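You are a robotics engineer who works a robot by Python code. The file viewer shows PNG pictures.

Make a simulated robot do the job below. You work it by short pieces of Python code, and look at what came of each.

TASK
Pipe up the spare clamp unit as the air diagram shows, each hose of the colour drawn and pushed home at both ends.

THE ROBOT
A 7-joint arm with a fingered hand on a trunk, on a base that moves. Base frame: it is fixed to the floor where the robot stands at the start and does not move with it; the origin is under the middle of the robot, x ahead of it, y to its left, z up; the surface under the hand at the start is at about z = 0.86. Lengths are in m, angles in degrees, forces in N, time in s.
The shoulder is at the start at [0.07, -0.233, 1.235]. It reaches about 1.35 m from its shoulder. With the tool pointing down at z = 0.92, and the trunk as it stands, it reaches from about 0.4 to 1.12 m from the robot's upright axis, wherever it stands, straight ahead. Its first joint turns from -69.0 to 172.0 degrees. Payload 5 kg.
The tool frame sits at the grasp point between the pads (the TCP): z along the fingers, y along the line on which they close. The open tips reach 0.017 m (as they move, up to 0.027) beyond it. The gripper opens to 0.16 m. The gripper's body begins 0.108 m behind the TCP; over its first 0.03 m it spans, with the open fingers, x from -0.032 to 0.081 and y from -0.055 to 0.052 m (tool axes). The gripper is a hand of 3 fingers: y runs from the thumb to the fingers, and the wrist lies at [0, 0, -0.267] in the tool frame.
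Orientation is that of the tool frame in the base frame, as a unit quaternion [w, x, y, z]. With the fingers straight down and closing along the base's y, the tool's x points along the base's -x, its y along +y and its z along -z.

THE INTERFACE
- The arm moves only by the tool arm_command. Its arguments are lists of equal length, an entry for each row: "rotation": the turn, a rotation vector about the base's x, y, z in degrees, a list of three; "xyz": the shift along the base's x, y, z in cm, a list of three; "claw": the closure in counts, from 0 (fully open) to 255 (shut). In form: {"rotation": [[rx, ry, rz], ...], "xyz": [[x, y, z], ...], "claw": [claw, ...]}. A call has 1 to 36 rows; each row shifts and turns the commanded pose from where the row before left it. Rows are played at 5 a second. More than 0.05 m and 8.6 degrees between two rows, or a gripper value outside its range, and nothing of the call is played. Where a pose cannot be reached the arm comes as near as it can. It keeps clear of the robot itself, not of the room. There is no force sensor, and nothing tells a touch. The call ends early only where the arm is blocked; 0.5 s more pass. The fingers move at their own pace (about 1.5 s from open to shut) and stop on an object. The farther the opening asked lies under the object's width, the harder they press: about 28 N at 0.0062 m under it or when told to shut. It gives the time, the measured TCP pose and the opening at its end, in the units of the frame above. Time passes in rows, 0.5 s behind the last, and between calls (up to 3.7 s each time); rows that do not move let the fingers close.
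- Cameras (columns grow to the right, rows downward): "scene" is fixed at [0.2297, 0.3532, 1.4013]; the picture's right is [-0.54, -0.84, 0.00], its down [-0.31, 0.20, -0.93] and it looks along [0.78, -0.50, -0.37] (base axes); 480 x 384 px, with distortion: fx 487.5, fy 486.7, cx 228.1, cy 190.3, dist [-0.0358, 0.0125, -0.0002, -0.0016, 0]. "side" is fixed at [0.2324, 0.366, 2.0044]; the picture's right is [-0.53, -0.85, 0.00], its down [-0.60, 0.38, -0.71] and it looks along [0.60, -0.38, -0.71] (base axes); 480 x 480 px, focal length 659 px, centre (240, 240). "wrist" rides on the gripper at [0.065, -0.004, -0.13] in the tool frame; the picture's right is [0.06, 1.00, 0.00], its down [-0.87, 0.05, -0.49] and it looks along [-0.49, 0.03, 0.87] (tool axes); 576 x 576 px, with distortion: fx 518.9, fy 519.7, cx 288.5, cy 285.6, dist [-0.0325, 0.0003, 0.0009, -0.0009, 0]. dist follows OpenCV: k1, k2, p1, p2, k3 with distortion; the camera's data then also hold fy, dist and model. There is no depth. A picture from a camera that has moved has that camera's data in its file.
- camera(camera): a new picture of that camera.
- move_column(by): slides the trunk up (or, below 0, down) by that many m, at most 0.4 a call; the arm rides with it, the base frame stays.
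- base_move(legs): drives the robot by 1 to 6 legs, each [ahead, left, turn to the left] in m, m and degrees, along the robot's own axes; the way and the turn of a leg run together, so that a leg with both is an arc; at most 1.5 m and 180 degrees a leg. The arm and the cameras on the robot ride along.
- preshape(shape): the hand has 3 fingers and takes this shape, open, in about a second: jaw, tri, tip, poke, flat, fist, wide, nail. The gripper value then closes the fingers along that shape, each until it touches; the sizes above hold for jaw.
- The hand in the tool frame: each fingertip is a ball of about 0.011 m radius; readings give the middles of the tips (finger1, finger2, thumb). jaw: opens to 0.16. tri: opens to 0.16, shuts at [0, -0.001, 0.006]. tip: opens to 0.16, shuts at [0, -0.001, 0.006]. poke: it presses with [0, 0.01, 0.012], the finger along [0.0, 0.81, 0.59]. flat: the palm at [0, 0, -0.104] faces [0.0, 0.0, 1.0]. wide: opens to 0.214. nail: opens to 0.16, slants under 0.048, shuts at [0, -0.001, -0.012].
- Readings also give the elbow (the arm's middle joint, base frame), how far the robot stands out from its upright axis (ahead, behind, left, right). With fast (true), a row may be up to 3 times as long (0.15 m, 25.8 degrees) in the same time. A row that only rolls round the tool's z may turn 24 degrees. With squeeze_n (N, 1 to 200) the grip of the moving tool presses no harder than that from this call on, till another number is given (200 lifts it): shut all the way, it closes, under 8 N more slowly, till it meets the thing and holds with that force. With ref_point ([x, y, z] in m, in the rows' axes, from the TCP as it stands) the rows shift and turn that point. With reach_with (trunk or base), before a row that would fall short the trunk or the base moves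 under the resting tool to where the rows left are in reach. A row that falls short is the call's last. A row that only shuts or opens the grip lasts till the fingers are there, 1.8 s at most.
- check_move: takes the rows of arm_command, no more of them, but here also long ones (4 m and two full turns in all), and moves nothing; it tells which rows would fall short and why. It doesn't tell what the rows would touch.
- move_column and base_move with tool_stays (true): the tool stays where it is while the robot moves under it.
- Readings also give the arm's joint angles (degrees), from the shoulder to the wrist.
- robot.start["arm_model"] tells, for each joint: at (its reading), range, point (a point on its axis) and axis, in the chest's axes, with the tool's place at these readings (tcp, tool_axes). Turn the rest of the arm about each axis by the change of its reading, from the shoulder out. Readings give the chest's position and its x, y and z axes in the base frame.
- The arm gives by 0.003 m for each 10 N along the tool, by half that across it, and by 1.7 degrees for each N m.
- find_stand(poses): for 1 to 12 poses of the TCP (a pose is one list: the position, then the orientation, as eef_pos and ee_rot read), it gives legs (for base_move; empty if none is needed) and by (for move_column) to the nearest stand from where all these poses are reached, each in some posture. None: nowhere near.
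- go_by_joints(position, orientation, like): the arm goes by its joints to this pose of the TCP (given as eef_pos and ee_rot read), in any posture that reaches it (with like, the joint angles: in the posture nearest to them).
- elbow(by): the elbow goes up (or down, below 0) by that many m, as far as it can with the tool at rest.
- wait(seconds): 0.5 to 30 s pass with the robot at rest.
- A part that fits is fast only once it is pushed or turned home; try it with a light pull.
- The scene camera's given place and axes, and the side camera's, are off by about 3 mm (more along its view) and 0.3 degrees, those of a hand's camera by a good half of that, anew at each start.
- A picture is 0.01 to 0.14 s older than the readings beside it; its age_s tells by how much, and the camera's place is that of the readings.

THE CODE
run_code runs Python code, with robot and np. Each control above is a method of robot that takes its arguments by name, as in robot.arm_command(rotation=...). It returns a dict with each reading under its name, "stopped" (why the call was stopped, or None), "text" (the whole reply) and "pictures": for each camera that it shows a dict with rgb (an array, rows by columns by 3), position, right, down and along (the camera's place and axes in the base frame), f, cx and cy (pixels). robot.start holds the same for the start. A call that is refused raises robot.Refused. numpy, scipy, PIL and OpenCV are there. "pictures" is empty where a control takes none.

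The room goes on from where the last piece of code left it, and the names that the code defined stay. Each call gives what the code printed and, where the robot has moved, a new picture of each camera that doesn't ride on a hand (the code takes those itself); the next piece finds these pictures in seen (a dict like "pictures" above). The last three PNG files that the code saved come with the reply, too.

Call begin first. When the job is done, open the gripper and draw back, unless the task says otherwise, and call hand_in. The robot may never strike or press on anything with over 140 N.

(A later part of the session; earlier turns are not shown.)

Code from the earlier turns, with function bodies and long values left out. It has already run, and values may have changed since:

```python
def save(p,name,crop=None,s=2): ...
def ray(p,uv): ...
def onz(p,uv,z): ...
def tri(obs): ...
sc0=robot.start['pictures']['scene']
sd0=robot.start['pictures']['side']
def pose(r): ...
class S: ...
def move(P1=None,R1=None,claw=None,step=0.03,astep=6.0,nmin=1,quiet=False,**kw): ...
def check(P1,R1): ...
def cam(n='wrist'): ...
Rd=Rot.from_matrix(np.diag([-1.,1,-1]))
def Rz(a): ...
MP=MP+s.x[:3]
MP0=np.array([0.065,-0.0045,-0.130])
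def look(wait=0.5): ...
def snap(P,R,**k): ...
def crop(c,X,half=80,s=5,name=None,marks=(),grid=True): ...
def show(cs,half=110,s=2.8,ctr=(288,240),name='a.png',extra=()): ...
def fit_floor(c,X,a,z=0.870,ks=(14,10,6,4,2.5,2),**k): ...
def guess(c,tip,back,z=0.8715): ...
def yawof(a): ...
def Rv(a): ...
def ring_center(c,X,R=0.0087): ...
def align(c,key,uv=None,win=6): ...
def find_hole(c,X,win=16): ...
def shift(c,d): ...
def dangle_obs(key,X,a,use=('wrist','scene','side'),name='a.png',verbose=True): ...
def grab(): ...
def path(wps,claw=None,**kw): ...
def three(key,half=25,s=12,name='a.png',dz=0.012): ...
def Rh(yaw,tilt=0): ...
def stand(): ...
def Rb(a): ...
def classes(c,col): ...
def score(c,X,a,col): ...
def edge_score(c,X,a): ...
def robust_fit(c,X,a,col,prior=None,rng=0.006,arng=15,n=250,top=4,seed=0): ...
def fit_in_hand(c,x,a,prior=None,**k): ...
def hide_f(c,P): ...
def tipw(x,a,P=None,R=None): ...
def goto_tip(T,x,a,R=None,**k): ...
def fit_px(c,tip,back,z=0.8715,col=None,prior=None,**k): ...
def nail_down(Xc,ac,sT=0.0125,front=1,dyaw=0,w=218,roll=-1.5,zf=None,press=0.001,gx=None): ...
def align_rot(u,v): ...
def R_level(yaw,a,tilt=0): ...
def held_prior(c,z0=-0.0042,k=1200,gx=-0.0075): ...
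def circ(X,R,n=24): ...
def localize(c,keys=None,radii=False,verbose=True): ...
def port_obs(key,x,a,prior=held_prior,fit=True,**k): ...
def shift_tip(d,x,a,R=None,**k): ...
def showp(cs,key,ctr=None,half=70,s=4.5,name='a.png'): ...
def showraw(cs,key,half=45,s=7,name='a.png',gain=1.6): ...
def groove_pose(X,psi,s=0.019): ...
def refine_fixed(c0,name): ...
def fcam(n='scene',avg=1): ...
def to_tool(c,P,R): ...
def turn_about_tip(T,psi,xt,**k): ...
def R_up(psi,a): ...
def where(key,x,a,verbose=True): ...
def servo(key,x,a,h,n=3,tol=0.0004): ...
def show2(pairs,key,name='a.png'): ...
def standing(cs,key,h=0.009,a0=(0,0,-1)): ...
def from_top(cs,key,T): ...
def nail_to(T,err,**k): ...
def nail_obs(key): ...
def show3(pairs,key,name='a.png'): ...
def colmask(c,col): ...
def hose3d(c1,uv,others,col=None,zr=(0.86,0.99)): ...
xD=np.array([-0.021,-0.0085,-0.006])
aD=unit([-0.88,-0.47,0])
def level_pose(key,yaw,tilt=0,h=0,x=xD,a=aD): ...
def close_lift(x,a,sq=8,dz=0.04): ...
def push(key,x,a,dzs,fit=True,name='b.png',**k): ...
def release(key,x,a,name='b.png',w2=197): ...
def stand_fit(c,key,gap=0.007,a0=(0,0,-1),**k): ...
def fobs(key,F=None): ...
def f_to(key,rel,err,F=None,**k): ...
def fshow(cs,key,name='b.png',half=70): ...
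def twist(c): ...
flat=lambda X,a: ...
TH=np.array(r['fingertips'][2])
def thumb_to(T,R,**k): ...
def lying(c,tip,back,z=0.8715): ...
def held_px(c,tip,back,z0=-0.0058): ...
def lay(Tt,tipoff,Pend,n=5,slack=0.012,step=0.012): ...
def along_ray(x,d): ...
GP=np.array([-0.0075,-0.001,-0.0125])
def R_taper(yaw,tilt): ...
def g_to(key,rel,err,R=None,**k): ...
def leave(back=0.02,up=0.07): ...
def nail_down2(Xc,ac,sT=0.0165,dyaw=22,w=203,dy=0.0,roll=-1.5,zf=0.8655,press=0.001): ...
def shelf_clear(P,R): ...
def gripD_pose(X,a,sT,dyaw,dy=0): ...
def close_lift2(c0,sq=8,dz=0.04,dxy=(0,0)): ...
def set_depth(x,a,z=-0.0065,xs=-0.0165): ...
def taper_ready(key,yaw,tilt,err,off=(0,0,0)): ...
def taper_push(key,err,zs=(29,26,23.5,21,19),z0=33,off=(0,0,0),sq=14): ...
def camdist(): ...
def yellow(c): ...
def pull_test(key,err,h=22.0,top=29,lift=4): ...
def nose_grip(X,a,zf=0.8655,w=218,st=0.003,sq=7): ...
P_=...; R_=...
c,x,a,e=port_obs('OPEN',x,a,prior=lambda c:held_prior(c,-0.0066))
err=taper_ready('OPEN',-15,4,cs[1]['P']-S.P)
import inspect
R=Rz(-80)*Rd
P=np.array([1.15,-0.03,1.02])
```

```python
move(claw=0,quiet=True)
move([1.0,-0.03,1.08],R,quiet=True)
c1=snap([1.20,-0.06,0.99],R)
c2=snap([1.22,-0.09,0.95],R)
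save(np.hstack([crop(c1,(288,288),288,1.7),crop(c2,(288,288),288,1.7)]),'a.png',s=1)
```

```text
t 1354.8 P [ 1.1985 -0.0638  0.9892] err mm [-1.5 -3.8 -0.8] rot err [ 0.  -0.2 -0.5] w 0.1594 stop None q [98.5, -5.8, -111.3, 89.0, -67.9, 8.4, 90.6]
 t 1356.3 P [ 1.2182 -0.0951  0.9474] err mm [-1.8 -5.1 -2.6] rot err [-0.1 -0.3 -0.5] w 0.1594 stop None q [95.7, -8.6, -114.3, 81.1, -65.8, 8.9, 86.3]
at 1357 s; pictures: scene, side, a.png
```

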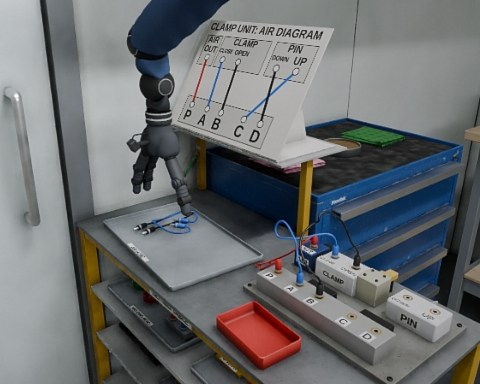

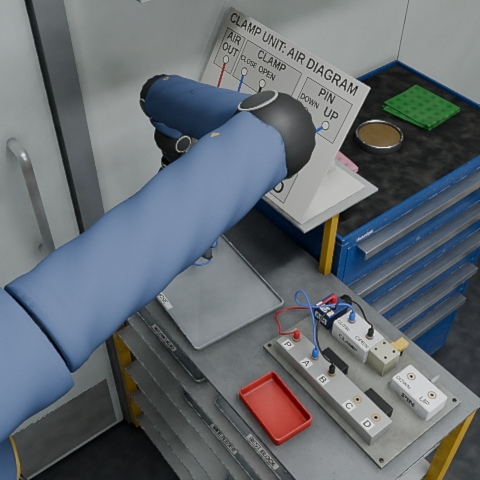

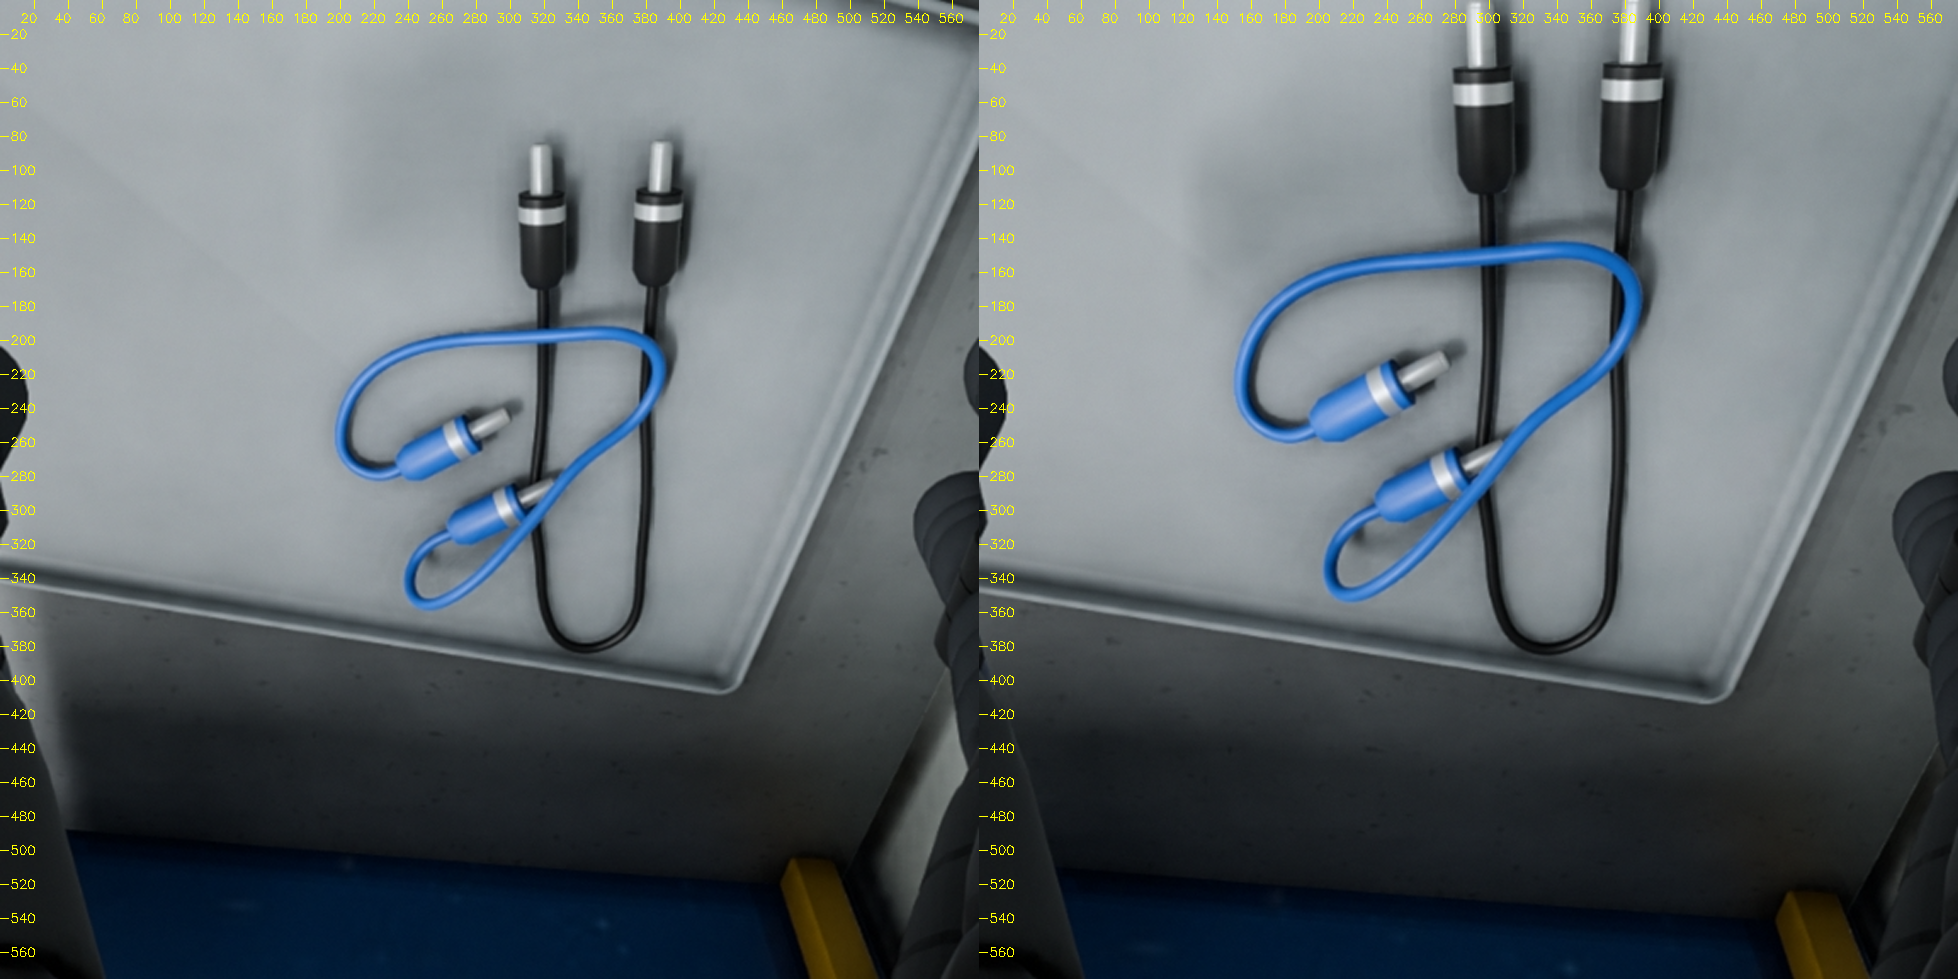

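```python
S.col='blue'
c3=snap([1.14,-0.08,0.95],Rz(-110)*Rd)
c4=snap([1.20,-0.13,0.95],Rz(-50)*Rd)
for uv in [(215,255),(190,256),(165,250),(155,228),(163,193),(190,166),(230,155),(270,151),(310,148),(350,146),(378,156),(386,178),(372,212),(340,237),(312,262),(280,300),(250,335),(220,349),(207,330),(218,305)]:
    X,s=hose3d(c2,uv,[c1,c3,c4],zr=(0.855,0.93)); print(uv,X,round(s,2))
save(np.hstack([crop(c3,(288,288),288,1.7),crop(c4,(288,288),288,1.7)]),'a.png',s=1)
```

```text
t 1358.4 P [ 1.1384 -0.0827  0.9481] err mm [-1.6 -2.7 -1.9] rot err [-0.1 -0.3 -0.7] w 0.1594 stop None q [93.7, 0.9, -110.1, 91.6, -69.6, 2.7, 116.7]
 t 1361.8 P [ 1.1977 -0.1331  0.9484] err mm [-2.3 -3.1 -1.6] rot err [ 0.3 -0.2 -0.8] w 0.1594 stop None q [98.9, -8.0, -119.2, 79.3, -61.1, 14.0, 54.8]
(215, 255) [ 1.1949 -0.1374  0.866 ] 2.89
(190, 256) [ 1.1836 -0.143   0.861 ] 2.5
(165, 250) [ 1.1729 -0.1416  0.8635] 2.51
(155, 228) [ 1.167  -0.1322  0.864 ] 2.68
(163, 193) [ 1.1689 -0.1155  0.863 ] 2.49
(190, 166) [ 1.1785 -0.1025  0.86  ] 2.66
(230, 155) [ 1.1939 -0.0938  0.8595] 2.77
(270, 151) [ 1.2101 -0.0877  0.8625] 2.49
(310, 148) [ 1.2253 -0.0811  0.8685] 2.67
(350, 146) [ 1.24   -0.0755  0.8735] 2.8
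(378, 156) [ 1.2521 -0.0773  0.8715] 2.92
(386, 178) [ 1.2589 -0.0861  0.867 ] 1.91
(372, 212) [ 1.2586 -0.1026  0.864 ] 1.86
(340, 237) [ 1.2478 -0.116   0.8675] 2.81
(312, 262) [ 1.2376 -0.1264  0.877 ] 2.83
(280, 300) [ 1.2271 -0.1428  0.8865] 2.87
(250, 335) [ 1.217  -0.1608  0.8895] 2.53
(220, 349) [ 1.2061 -0.1744  0.8865] 2.7
(207, 330) [ 1.1981 -0.1739  0.8745] 2.66
(218, 305) [ 1.2024 -0.1677  0.863 ] 2.69
at 1362 s; pictures: scene, side, a.png
```

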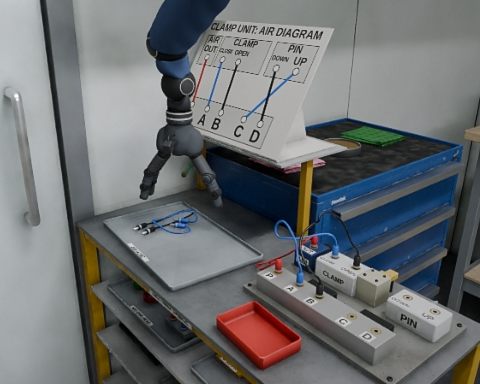

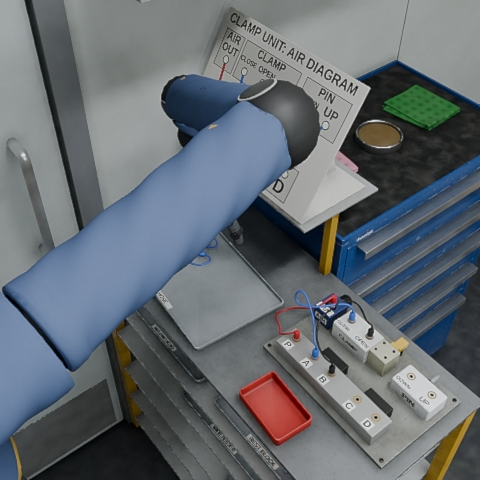

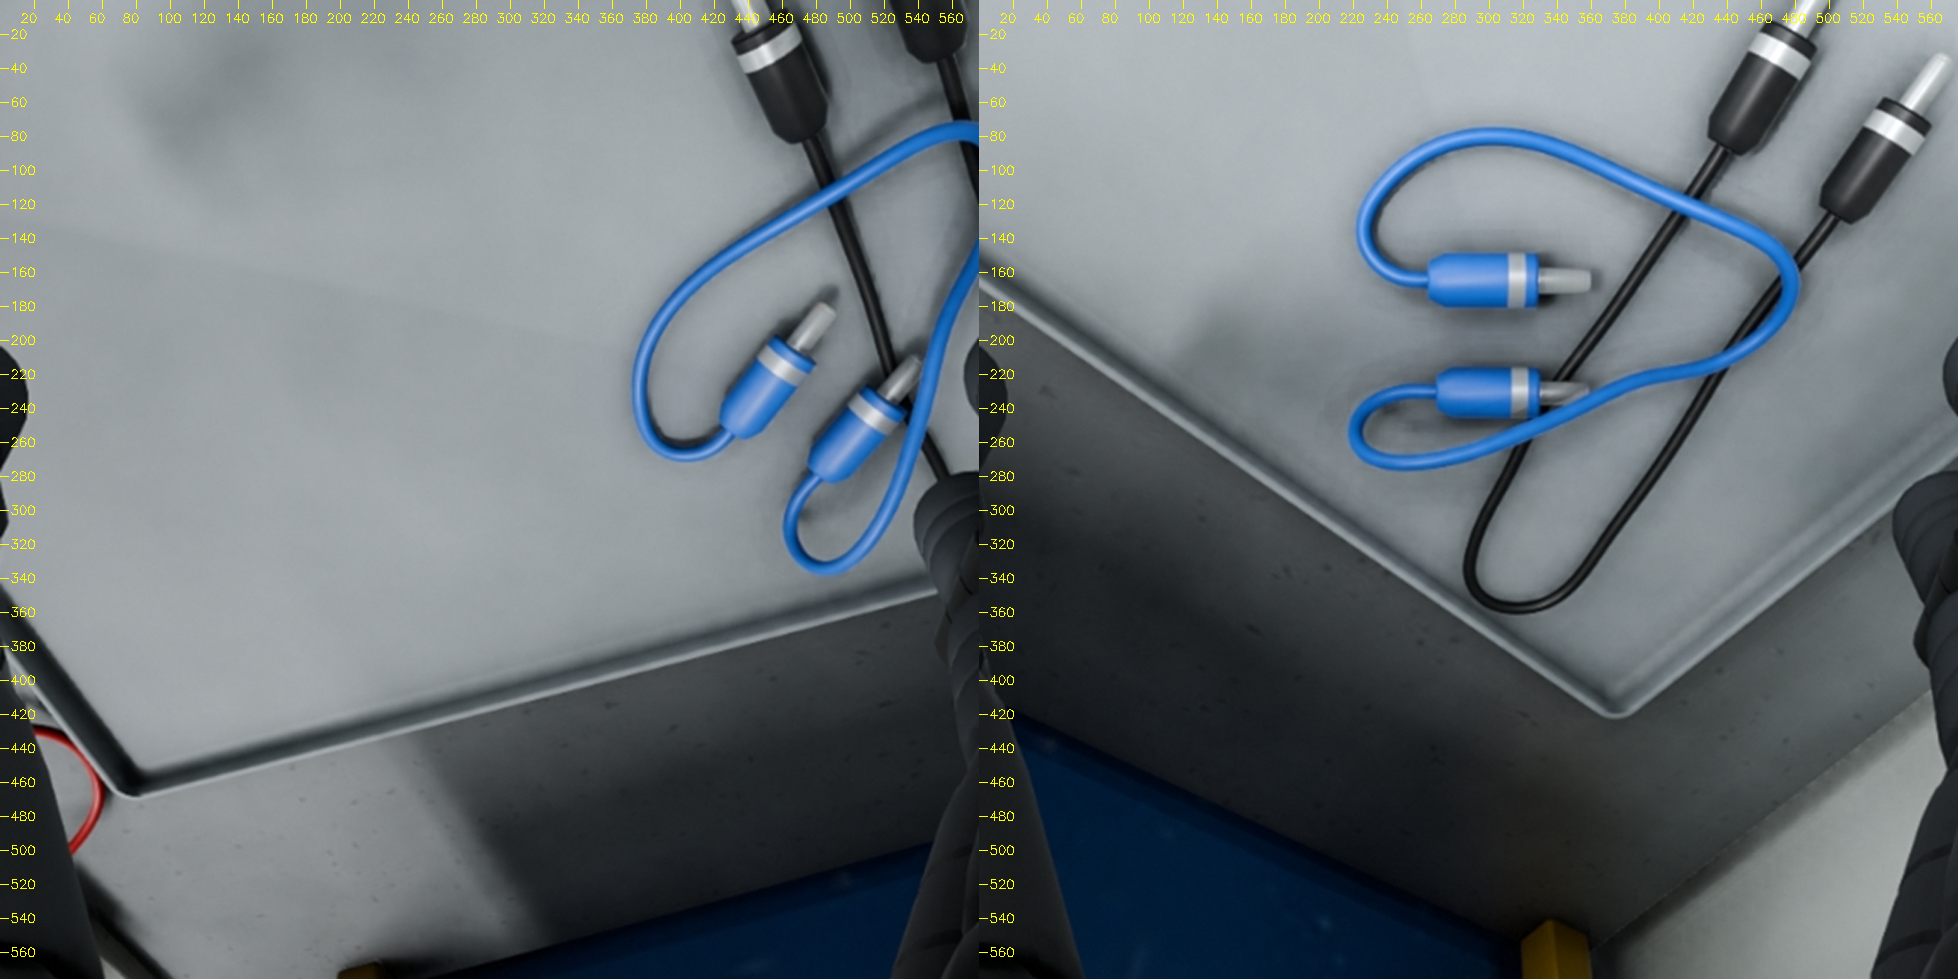

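```python
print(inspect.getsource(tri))
X1=tri([c1,c4],[(318,85),(500,-5)]) if False else None
for cs,uvs in [([c1,c2,c4],[(319,170),(298,114),(440,88)]),([c1,c2,c4],[(385,168),(381,111),(508,130)]),([c1,c2,c3,c4],[(234,275),(196,251),(430,253),(265,164)])]:
    print(tri(cs,uvs))
r=robot.preshape(shape='tip'); S.claw=0
move(claw=228,quiet=True); c=look(1.5); print(c['tips'],c['w'])
P_,R_=pose(S.last); print(P_-S.P, c['position']-R_.apply(MP0)-S.P)
```

```text
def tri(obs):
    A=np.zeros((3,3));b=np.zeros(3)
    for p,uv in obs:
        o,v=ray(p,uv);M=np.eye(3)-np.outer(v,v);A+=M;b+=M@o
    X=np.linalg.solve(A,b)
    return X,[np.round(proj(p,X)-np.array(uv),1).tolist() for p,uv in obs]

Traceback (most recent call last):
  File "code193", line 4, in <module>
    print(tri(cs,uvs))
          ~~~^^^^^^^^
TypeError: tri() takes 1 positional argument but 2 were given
at 1362 s; pictures: none, as the robot has not moved
```

```python
for cs,uvs in [([c1,c2,c4],[(319,170),(298,114),(440,88)]),([c1,c2,c4],[(385,168),(381,111),(508,130)]),([c1,c2,c3,c4],[(234,275),(196,251),(430,253),(265,164)])]:
    print(tri(list(zip(cs,uvs))))
r=robot.preshape(shape='tip'); S.claw=0
move(claw=228,quiet=True); c=look(1.5); print(c['tips'],c['w'])
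P_,R_=pose(S.last); cc=cam(); print(P_-S.P, cc['position']-R_.apply(MP0)-S.P)
save(crop(c,(288,288),288,1.7),'a.png',s=1)
```

```text
(array([ 1.2169, -0.0682,  0.8712]), [[0.8, 0.3], [-0.8, -0.3], [-0.2, -0.2]])
(array([ 1.2478, -0.0596,  0.873 ]), [[1.0, 0.8], [-0.2, 0.2], [-0.3, -1.6]])
(array([ 1.1873, -0.1352,  0.8711]), [[1.7, 0.5], [0.4, -0.8], [-0.8, 2.2], [-0.1, -1.9]])
[[ 0.0154  0.0192  0.0055]
 [-0.0146  0.0193  0.0056]
 [ 0.0002 -0.0204  0.0053]] 0.0173
[-0.0023 -0.003  -0.0016] [-0.0022 -0.0053 -0.0011]
at 1368 s; pictures: scene, side, a.png
```

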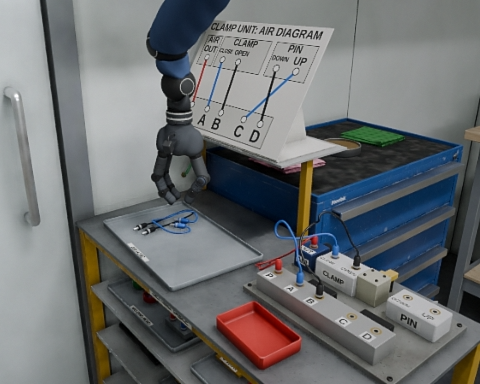

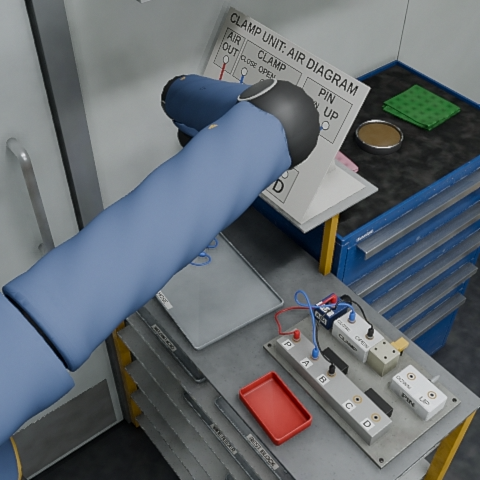

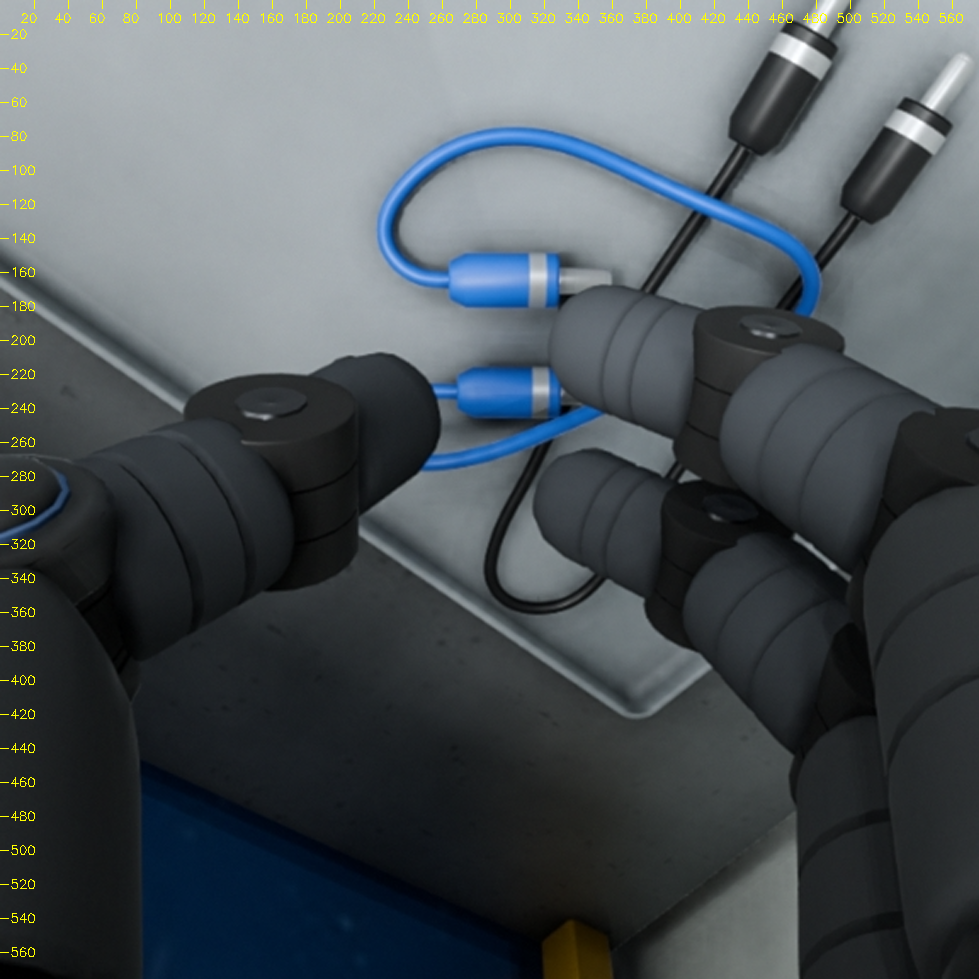

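```python
H=onz(c2,(256,329),0.894); print(H)
R=Rz(-122)*Rd
G=H-R.apply([0,-0.001,0.006])+np.array([0.001,0.002,0.001])
print(shelf_clear(G,R))
ca=snap(G+[0,0,0.03],R)
cb=snap(G+[0,0,0.012],R,step=0.006)
save(np.hstack([crop(v,(288,270),150,3,marks=[H]) for v in (ca,cb)]),'a.png',s=1)
```

```text
[ 1.2192 -0.1548  0.894 ]
0.024
 t 1370.9 P [ 1.2189 -0.1558  0.9273] err mm [-2.2 -2.5 -3.7] rot err [-0.2  0.  -0.9] w 0.0175 stop None q [89.6, -8.4, -109.3, 69.7, -71.7, 5.8, 117.2]
 t 1372.4 P [ 1.2184 -0.1554  0.911 ] err mm [-2.7 -2.1 -2. ] rot err [ 0.  -0.3 -0.6] w 0.0175 stop None q [88.4, -8.5, -109.7, 68.8, -71.0, 5.1, 116.5]
at 1373 s; pictures: scene, side, a.png
```

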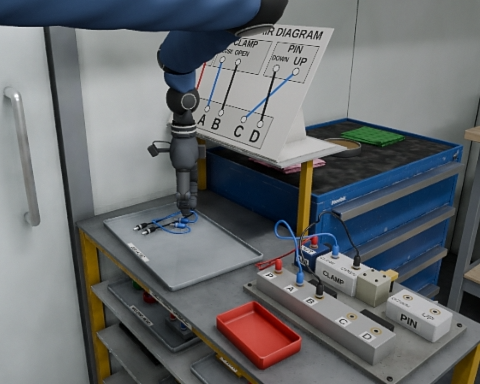

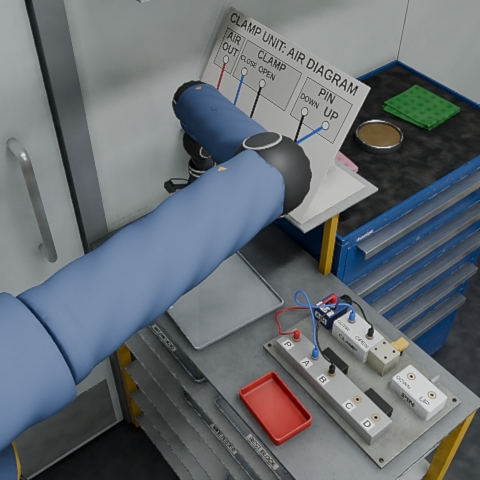

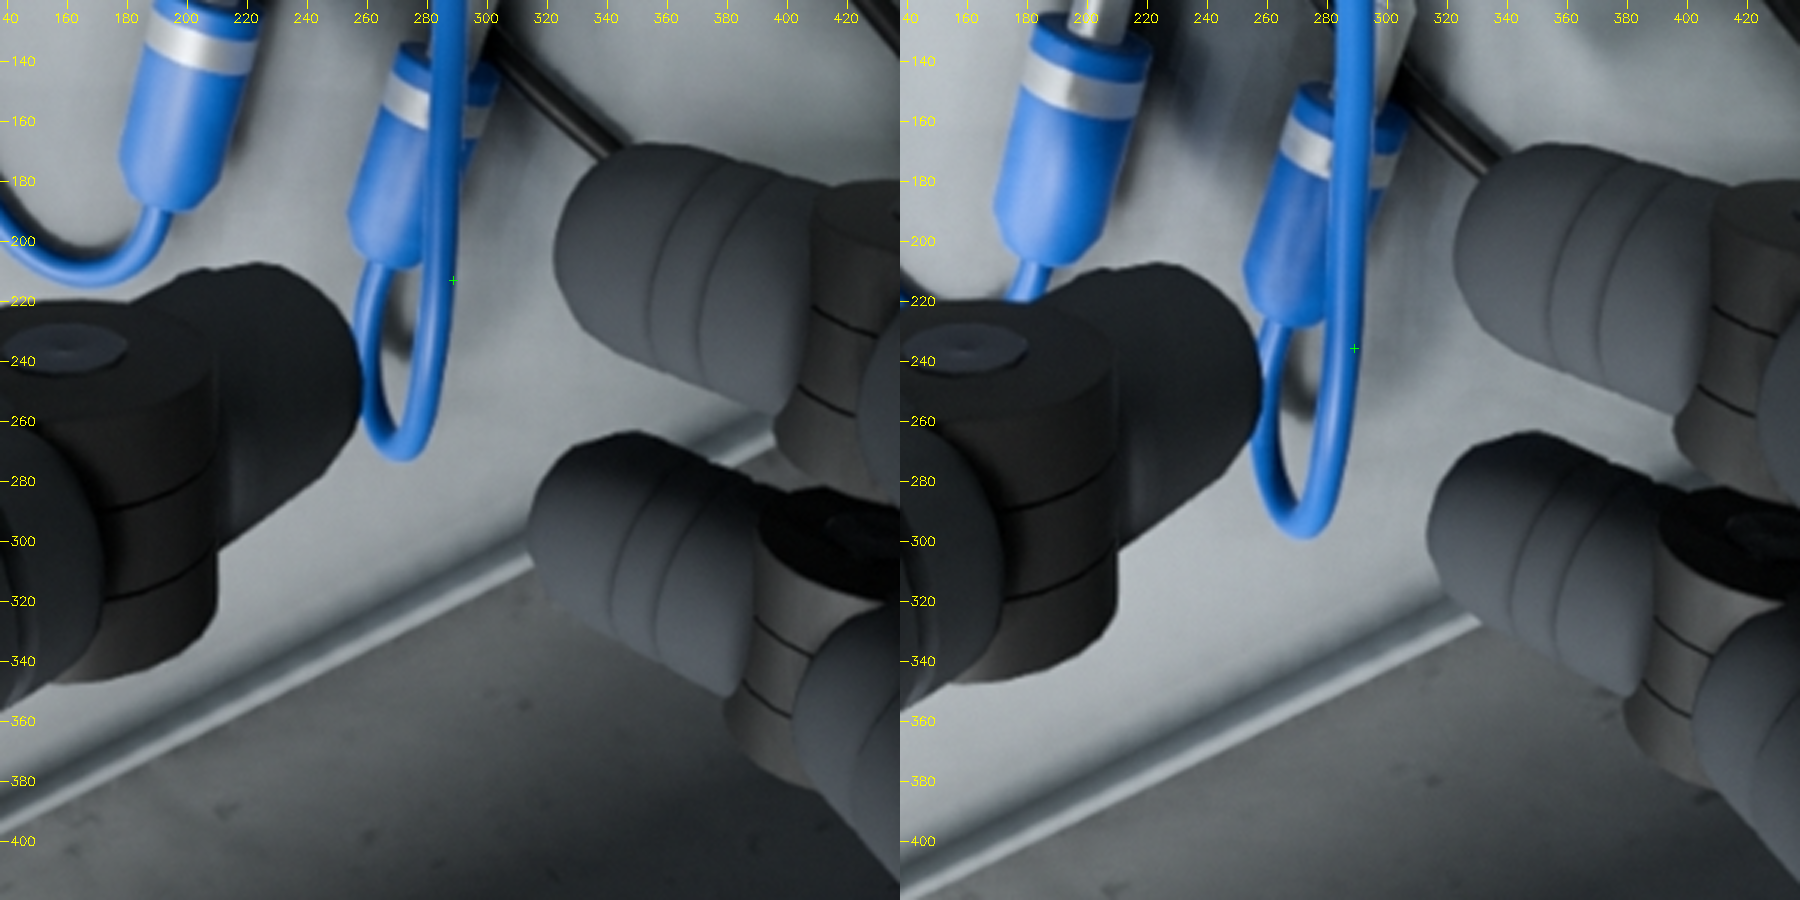

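```python
ca=snap(G+[0,0,-0.001]+R.apply([0.002,-0.001,0]),R,step=0.005)
move(claw=255,squeeze_n=6,quiet=True); cb=look(1.8); print(cb['tips'].ravel())
cc=snap(S.P+[0,0,0.04],R,step=0.008)
save(np.hstack([crop(v,(288,250),160,2) for v in (ca,cb,cc)]),'a.png',s=1)
```

```text
t 1373.8 P [ 1.2175 -0.153   0.8969] err mm [-3.8 -1.9 -3.1] rot err [ 0.  -0.3 -0.6] w 0.0175 stop None q [87.5, -8.7, -110.1, 68.3, -70.5, 4.5, 116.2]
[ 0.015   0.0068  0.0082 -0.0151  0.0072  0.0072 -0.0001 -0.0093  0.0068]
 t 1379.0 P [ 1.22   -0.1533  0.9387] err mm [-1.3 -2.2 -1.3] rot err [-0.1 -0.2 -0.6] w 0.0001 stop None q [90.8, -8.4, -110.0, 70.6, -70.9, 6.9, 118.1]
at 1380 s; pictures: scene, side, a.png
```

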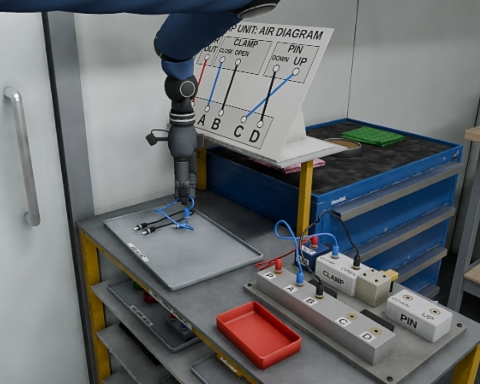

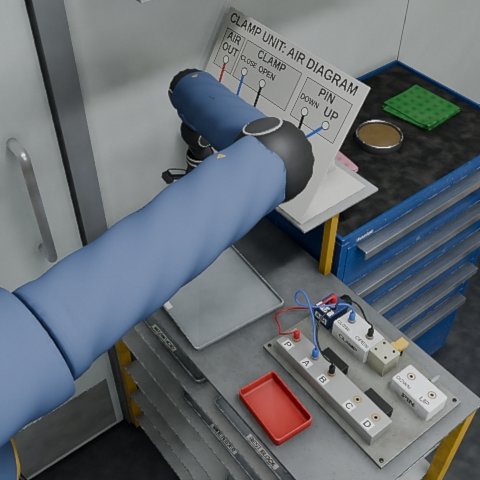

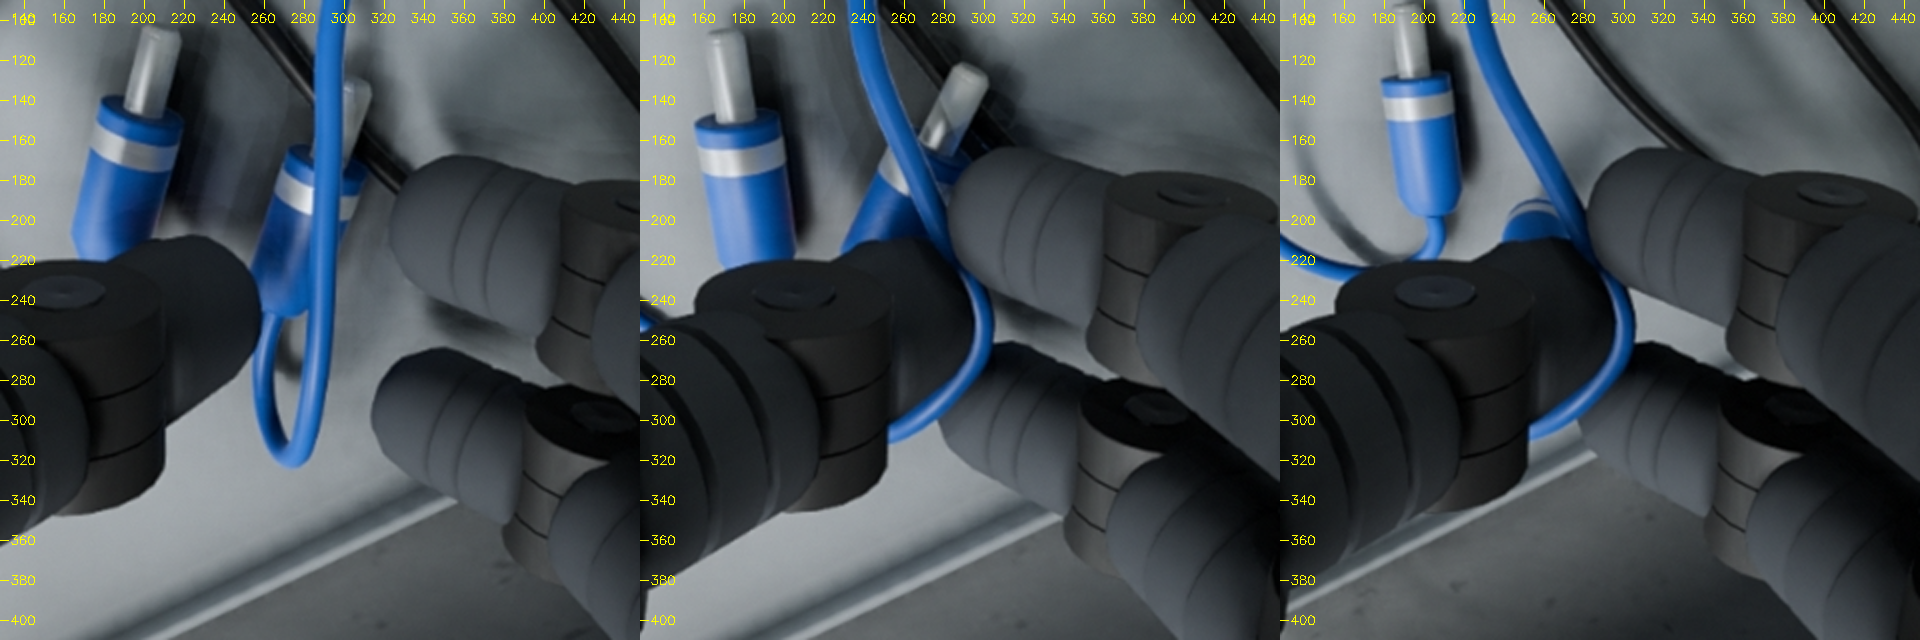

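```python
path([(S.P+[-0.005,0.01,0.05],None,0.012),([1.13,-0.12,1.0],None,0.015),([1.04,-0.13,0.99],None,0.015)])
ca=look(1.0); sc=fcam('scene'); sd=fcam('side')
save(np.hstack([crop(ca,(288,288),288,1.1)[:630,:630],crop(sc,S.P+[0.05,0,-0.06],70,4.5),crop(sd,S.P+[0.05,0,-0.06],70,4.5)]),'a.png',s=1)
```

```text
t 1383.6 P [ 1.0367 -0.1325  0.9883] err mm [-3.3 -2.5 -1.7] rot err [-0.  -0.4 -0.6] w 0.0001 stop None q [97.4, 10.4, -111.4, 96.0, -69.1, 4.8, 123.2]
at 1385 s; pictures: scene, side, a.png
```

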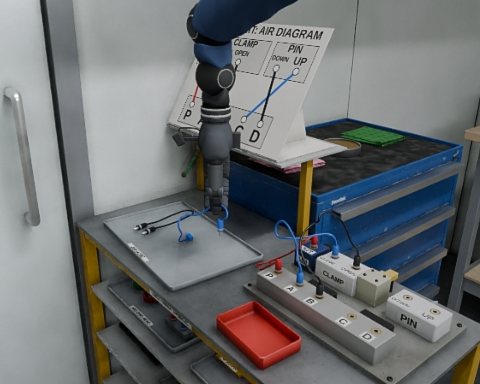

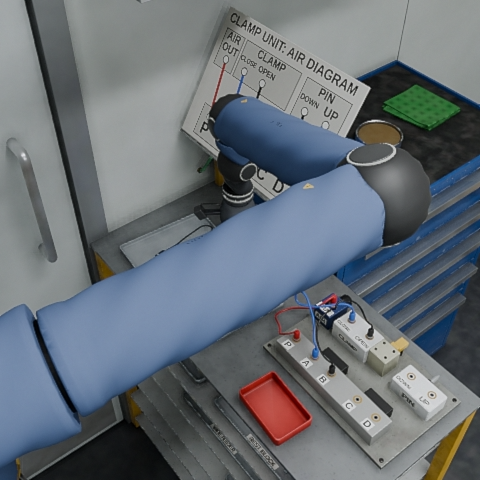

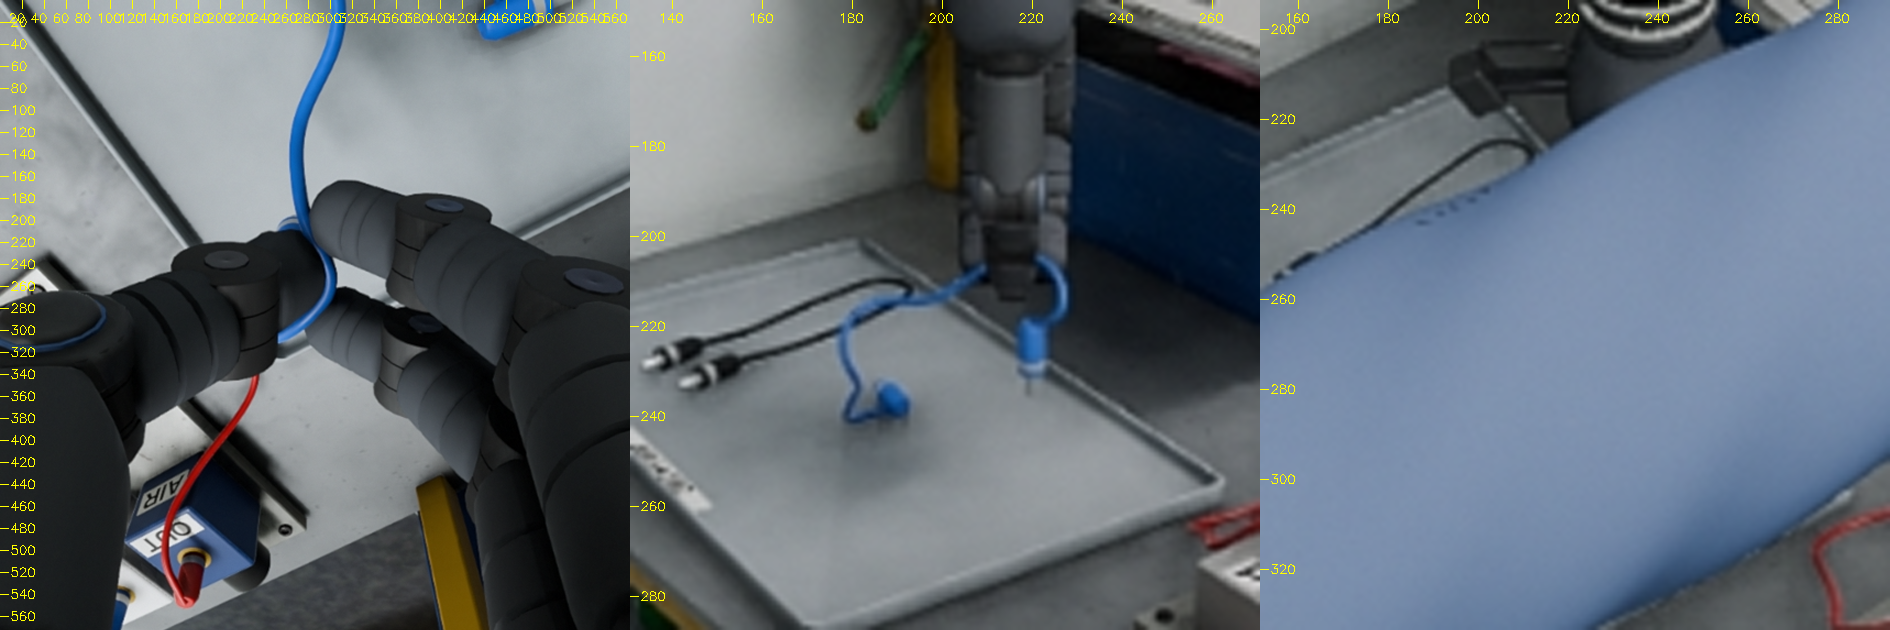

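```python
o,v=ray(sc,(219,235)); t=(1.03-o[0])/v[0]; print(o+t*v)
print(tri([(sc,(220,229)),(ca,(262,208))]))
print(onz(sc,(189,237),0.8715),onz(ca,(452,22),0.8715))
```

```text
[ 1.03   -0.1395  0.9131]
(array([ 1.0245, -0.1354,  0.9297]), [[-1.3, 0.5], [1.0, 7.7]])
[ 1.1269 -0.1177  0.8715] [ 1.1264 -0.1169  0.8715]
at 1385 s; pictures: none, as the robot has not moved
```

```python
P0=S.P.copy()
path([(P0+[-0.005,0,-0.046],None,0.01),(P0+[0.005,0.012,-0.065],None,0.006),(P0+[0.012,0.028,-0.085],None,0.006)])
move(claw=215,quiet=True); robot.wait(seconds=1)
move(S.P+[0,0,0.05],step=0.012,quiet=True)
robot.preshape(shape='nail'); S.claw=0
c1=snap([1.08,-0.10,0.98],Rz(-100)*Rd)
crop(c1,(288,288),288,2,name='a.png');
```

```text
t 1388.8 P [ 1.0477 -0.1042  0.9032] err mm [-4.3 -2.2 -1.8] rot err [ 0.  -0.3 -0.6] w 0.0001 stop None q [91.0, 8.3, -114.3, 94.6, -65.7, -1.2, 123.9]
 t 1394.5 P [ 1.079  -0.1024  0.9784] err mm [-1.  -2.4 -1.6] rot err [-0.  -0.2 -0.6] w 0.1592 stop None q [96.5, 6.3, -112.1, 96.0, -67.9, 3.9, 105.1]
at 1395 s; pictures: scene, side, a.png
```

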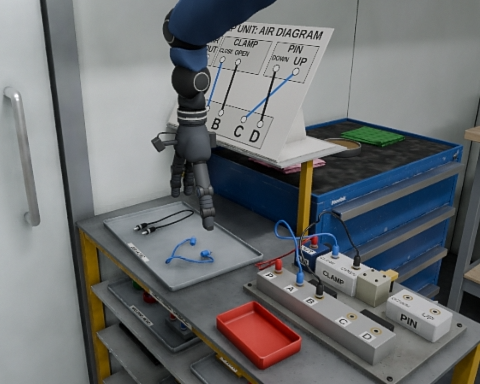

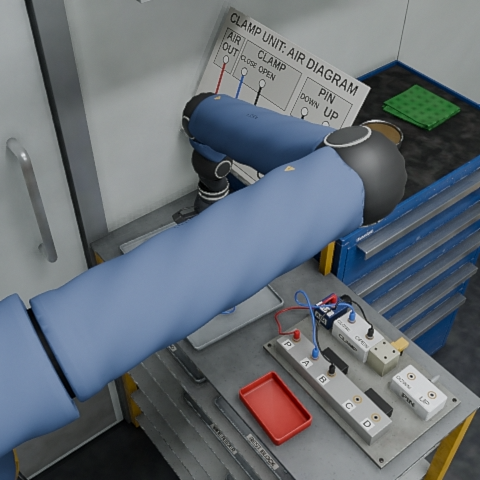

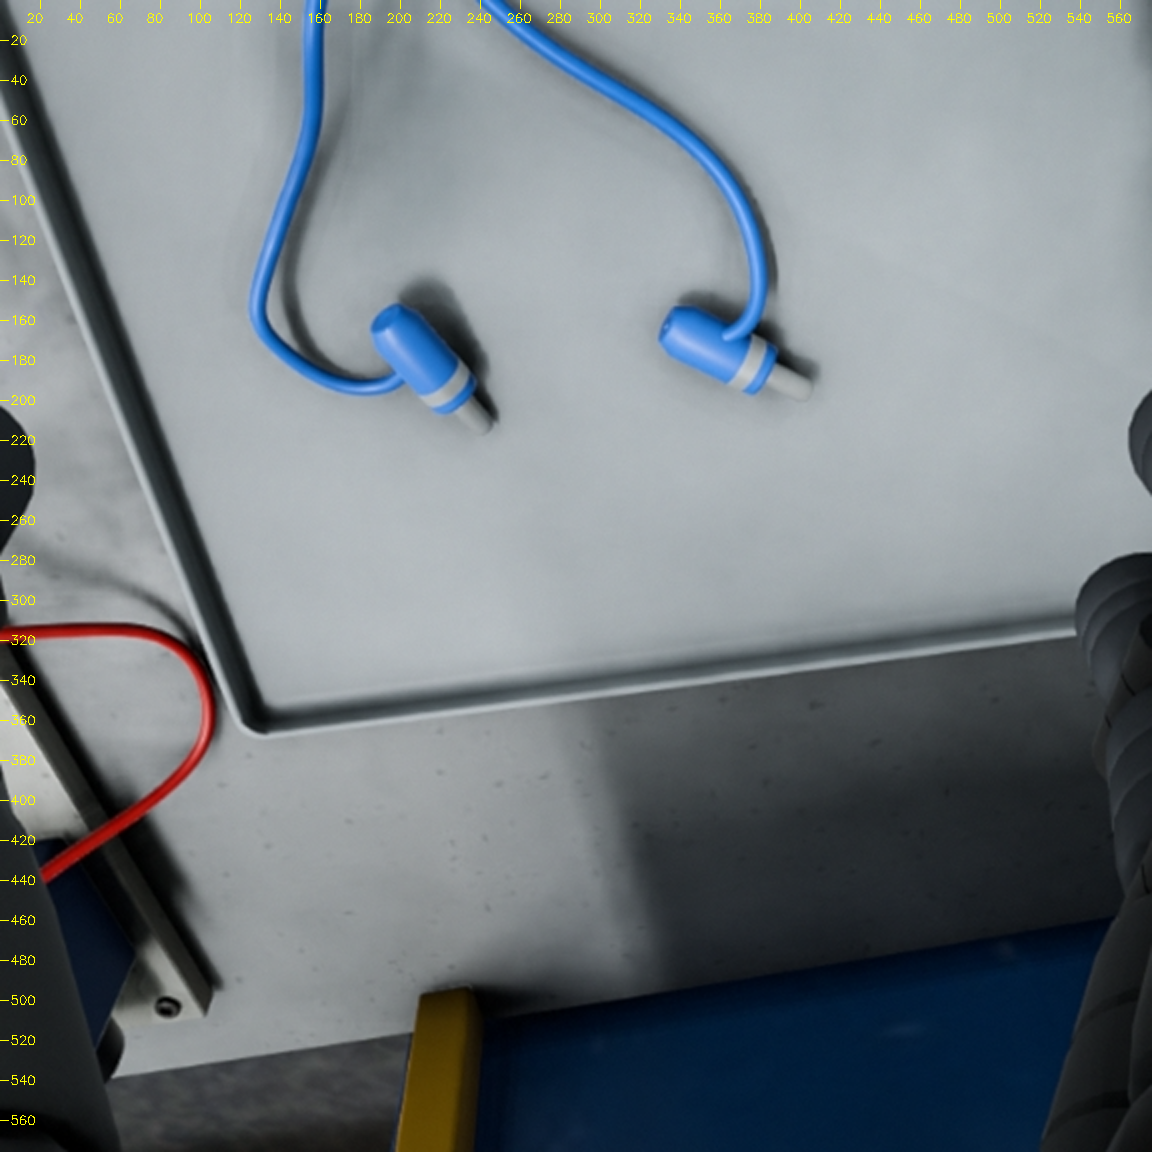

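```python
B1=onz(c1,(362,173),0.8715); B2=onz(c1,(212,180),0.8715); print(B1,B2)
vs=[]
for B,psi in [(B1,-30),(B1,-120),(B2,-120),(B2,-40)]:
    R=Rz(psi)*Rd; P=np.array([B[0],B[1],0.915])+R.apply([0.02,0,0]); print(shelf_clear(P,R))
    move([P[0],P[1],0.94],R,quiet=True); vs.append((snap(P,R,quiet=True),B))
save(np.hstack([crop(v,B,80,3) for v,B in vs]),'a.png',s=1)
save(np.hstack([crop(sc0,[1.2,-0.1,0.87],60,7),crop(sd0,[1.2,-0.1,0.87],60,7)]),'b.png',s=1)
```

```text
[ 1.112  -0.1137  0.8715] [ 1.0415 -0.1085  0.8715]
0.083
0.09
0.102
0.098
at 1410 s; pictures: scene, side, a.png, b.png
```

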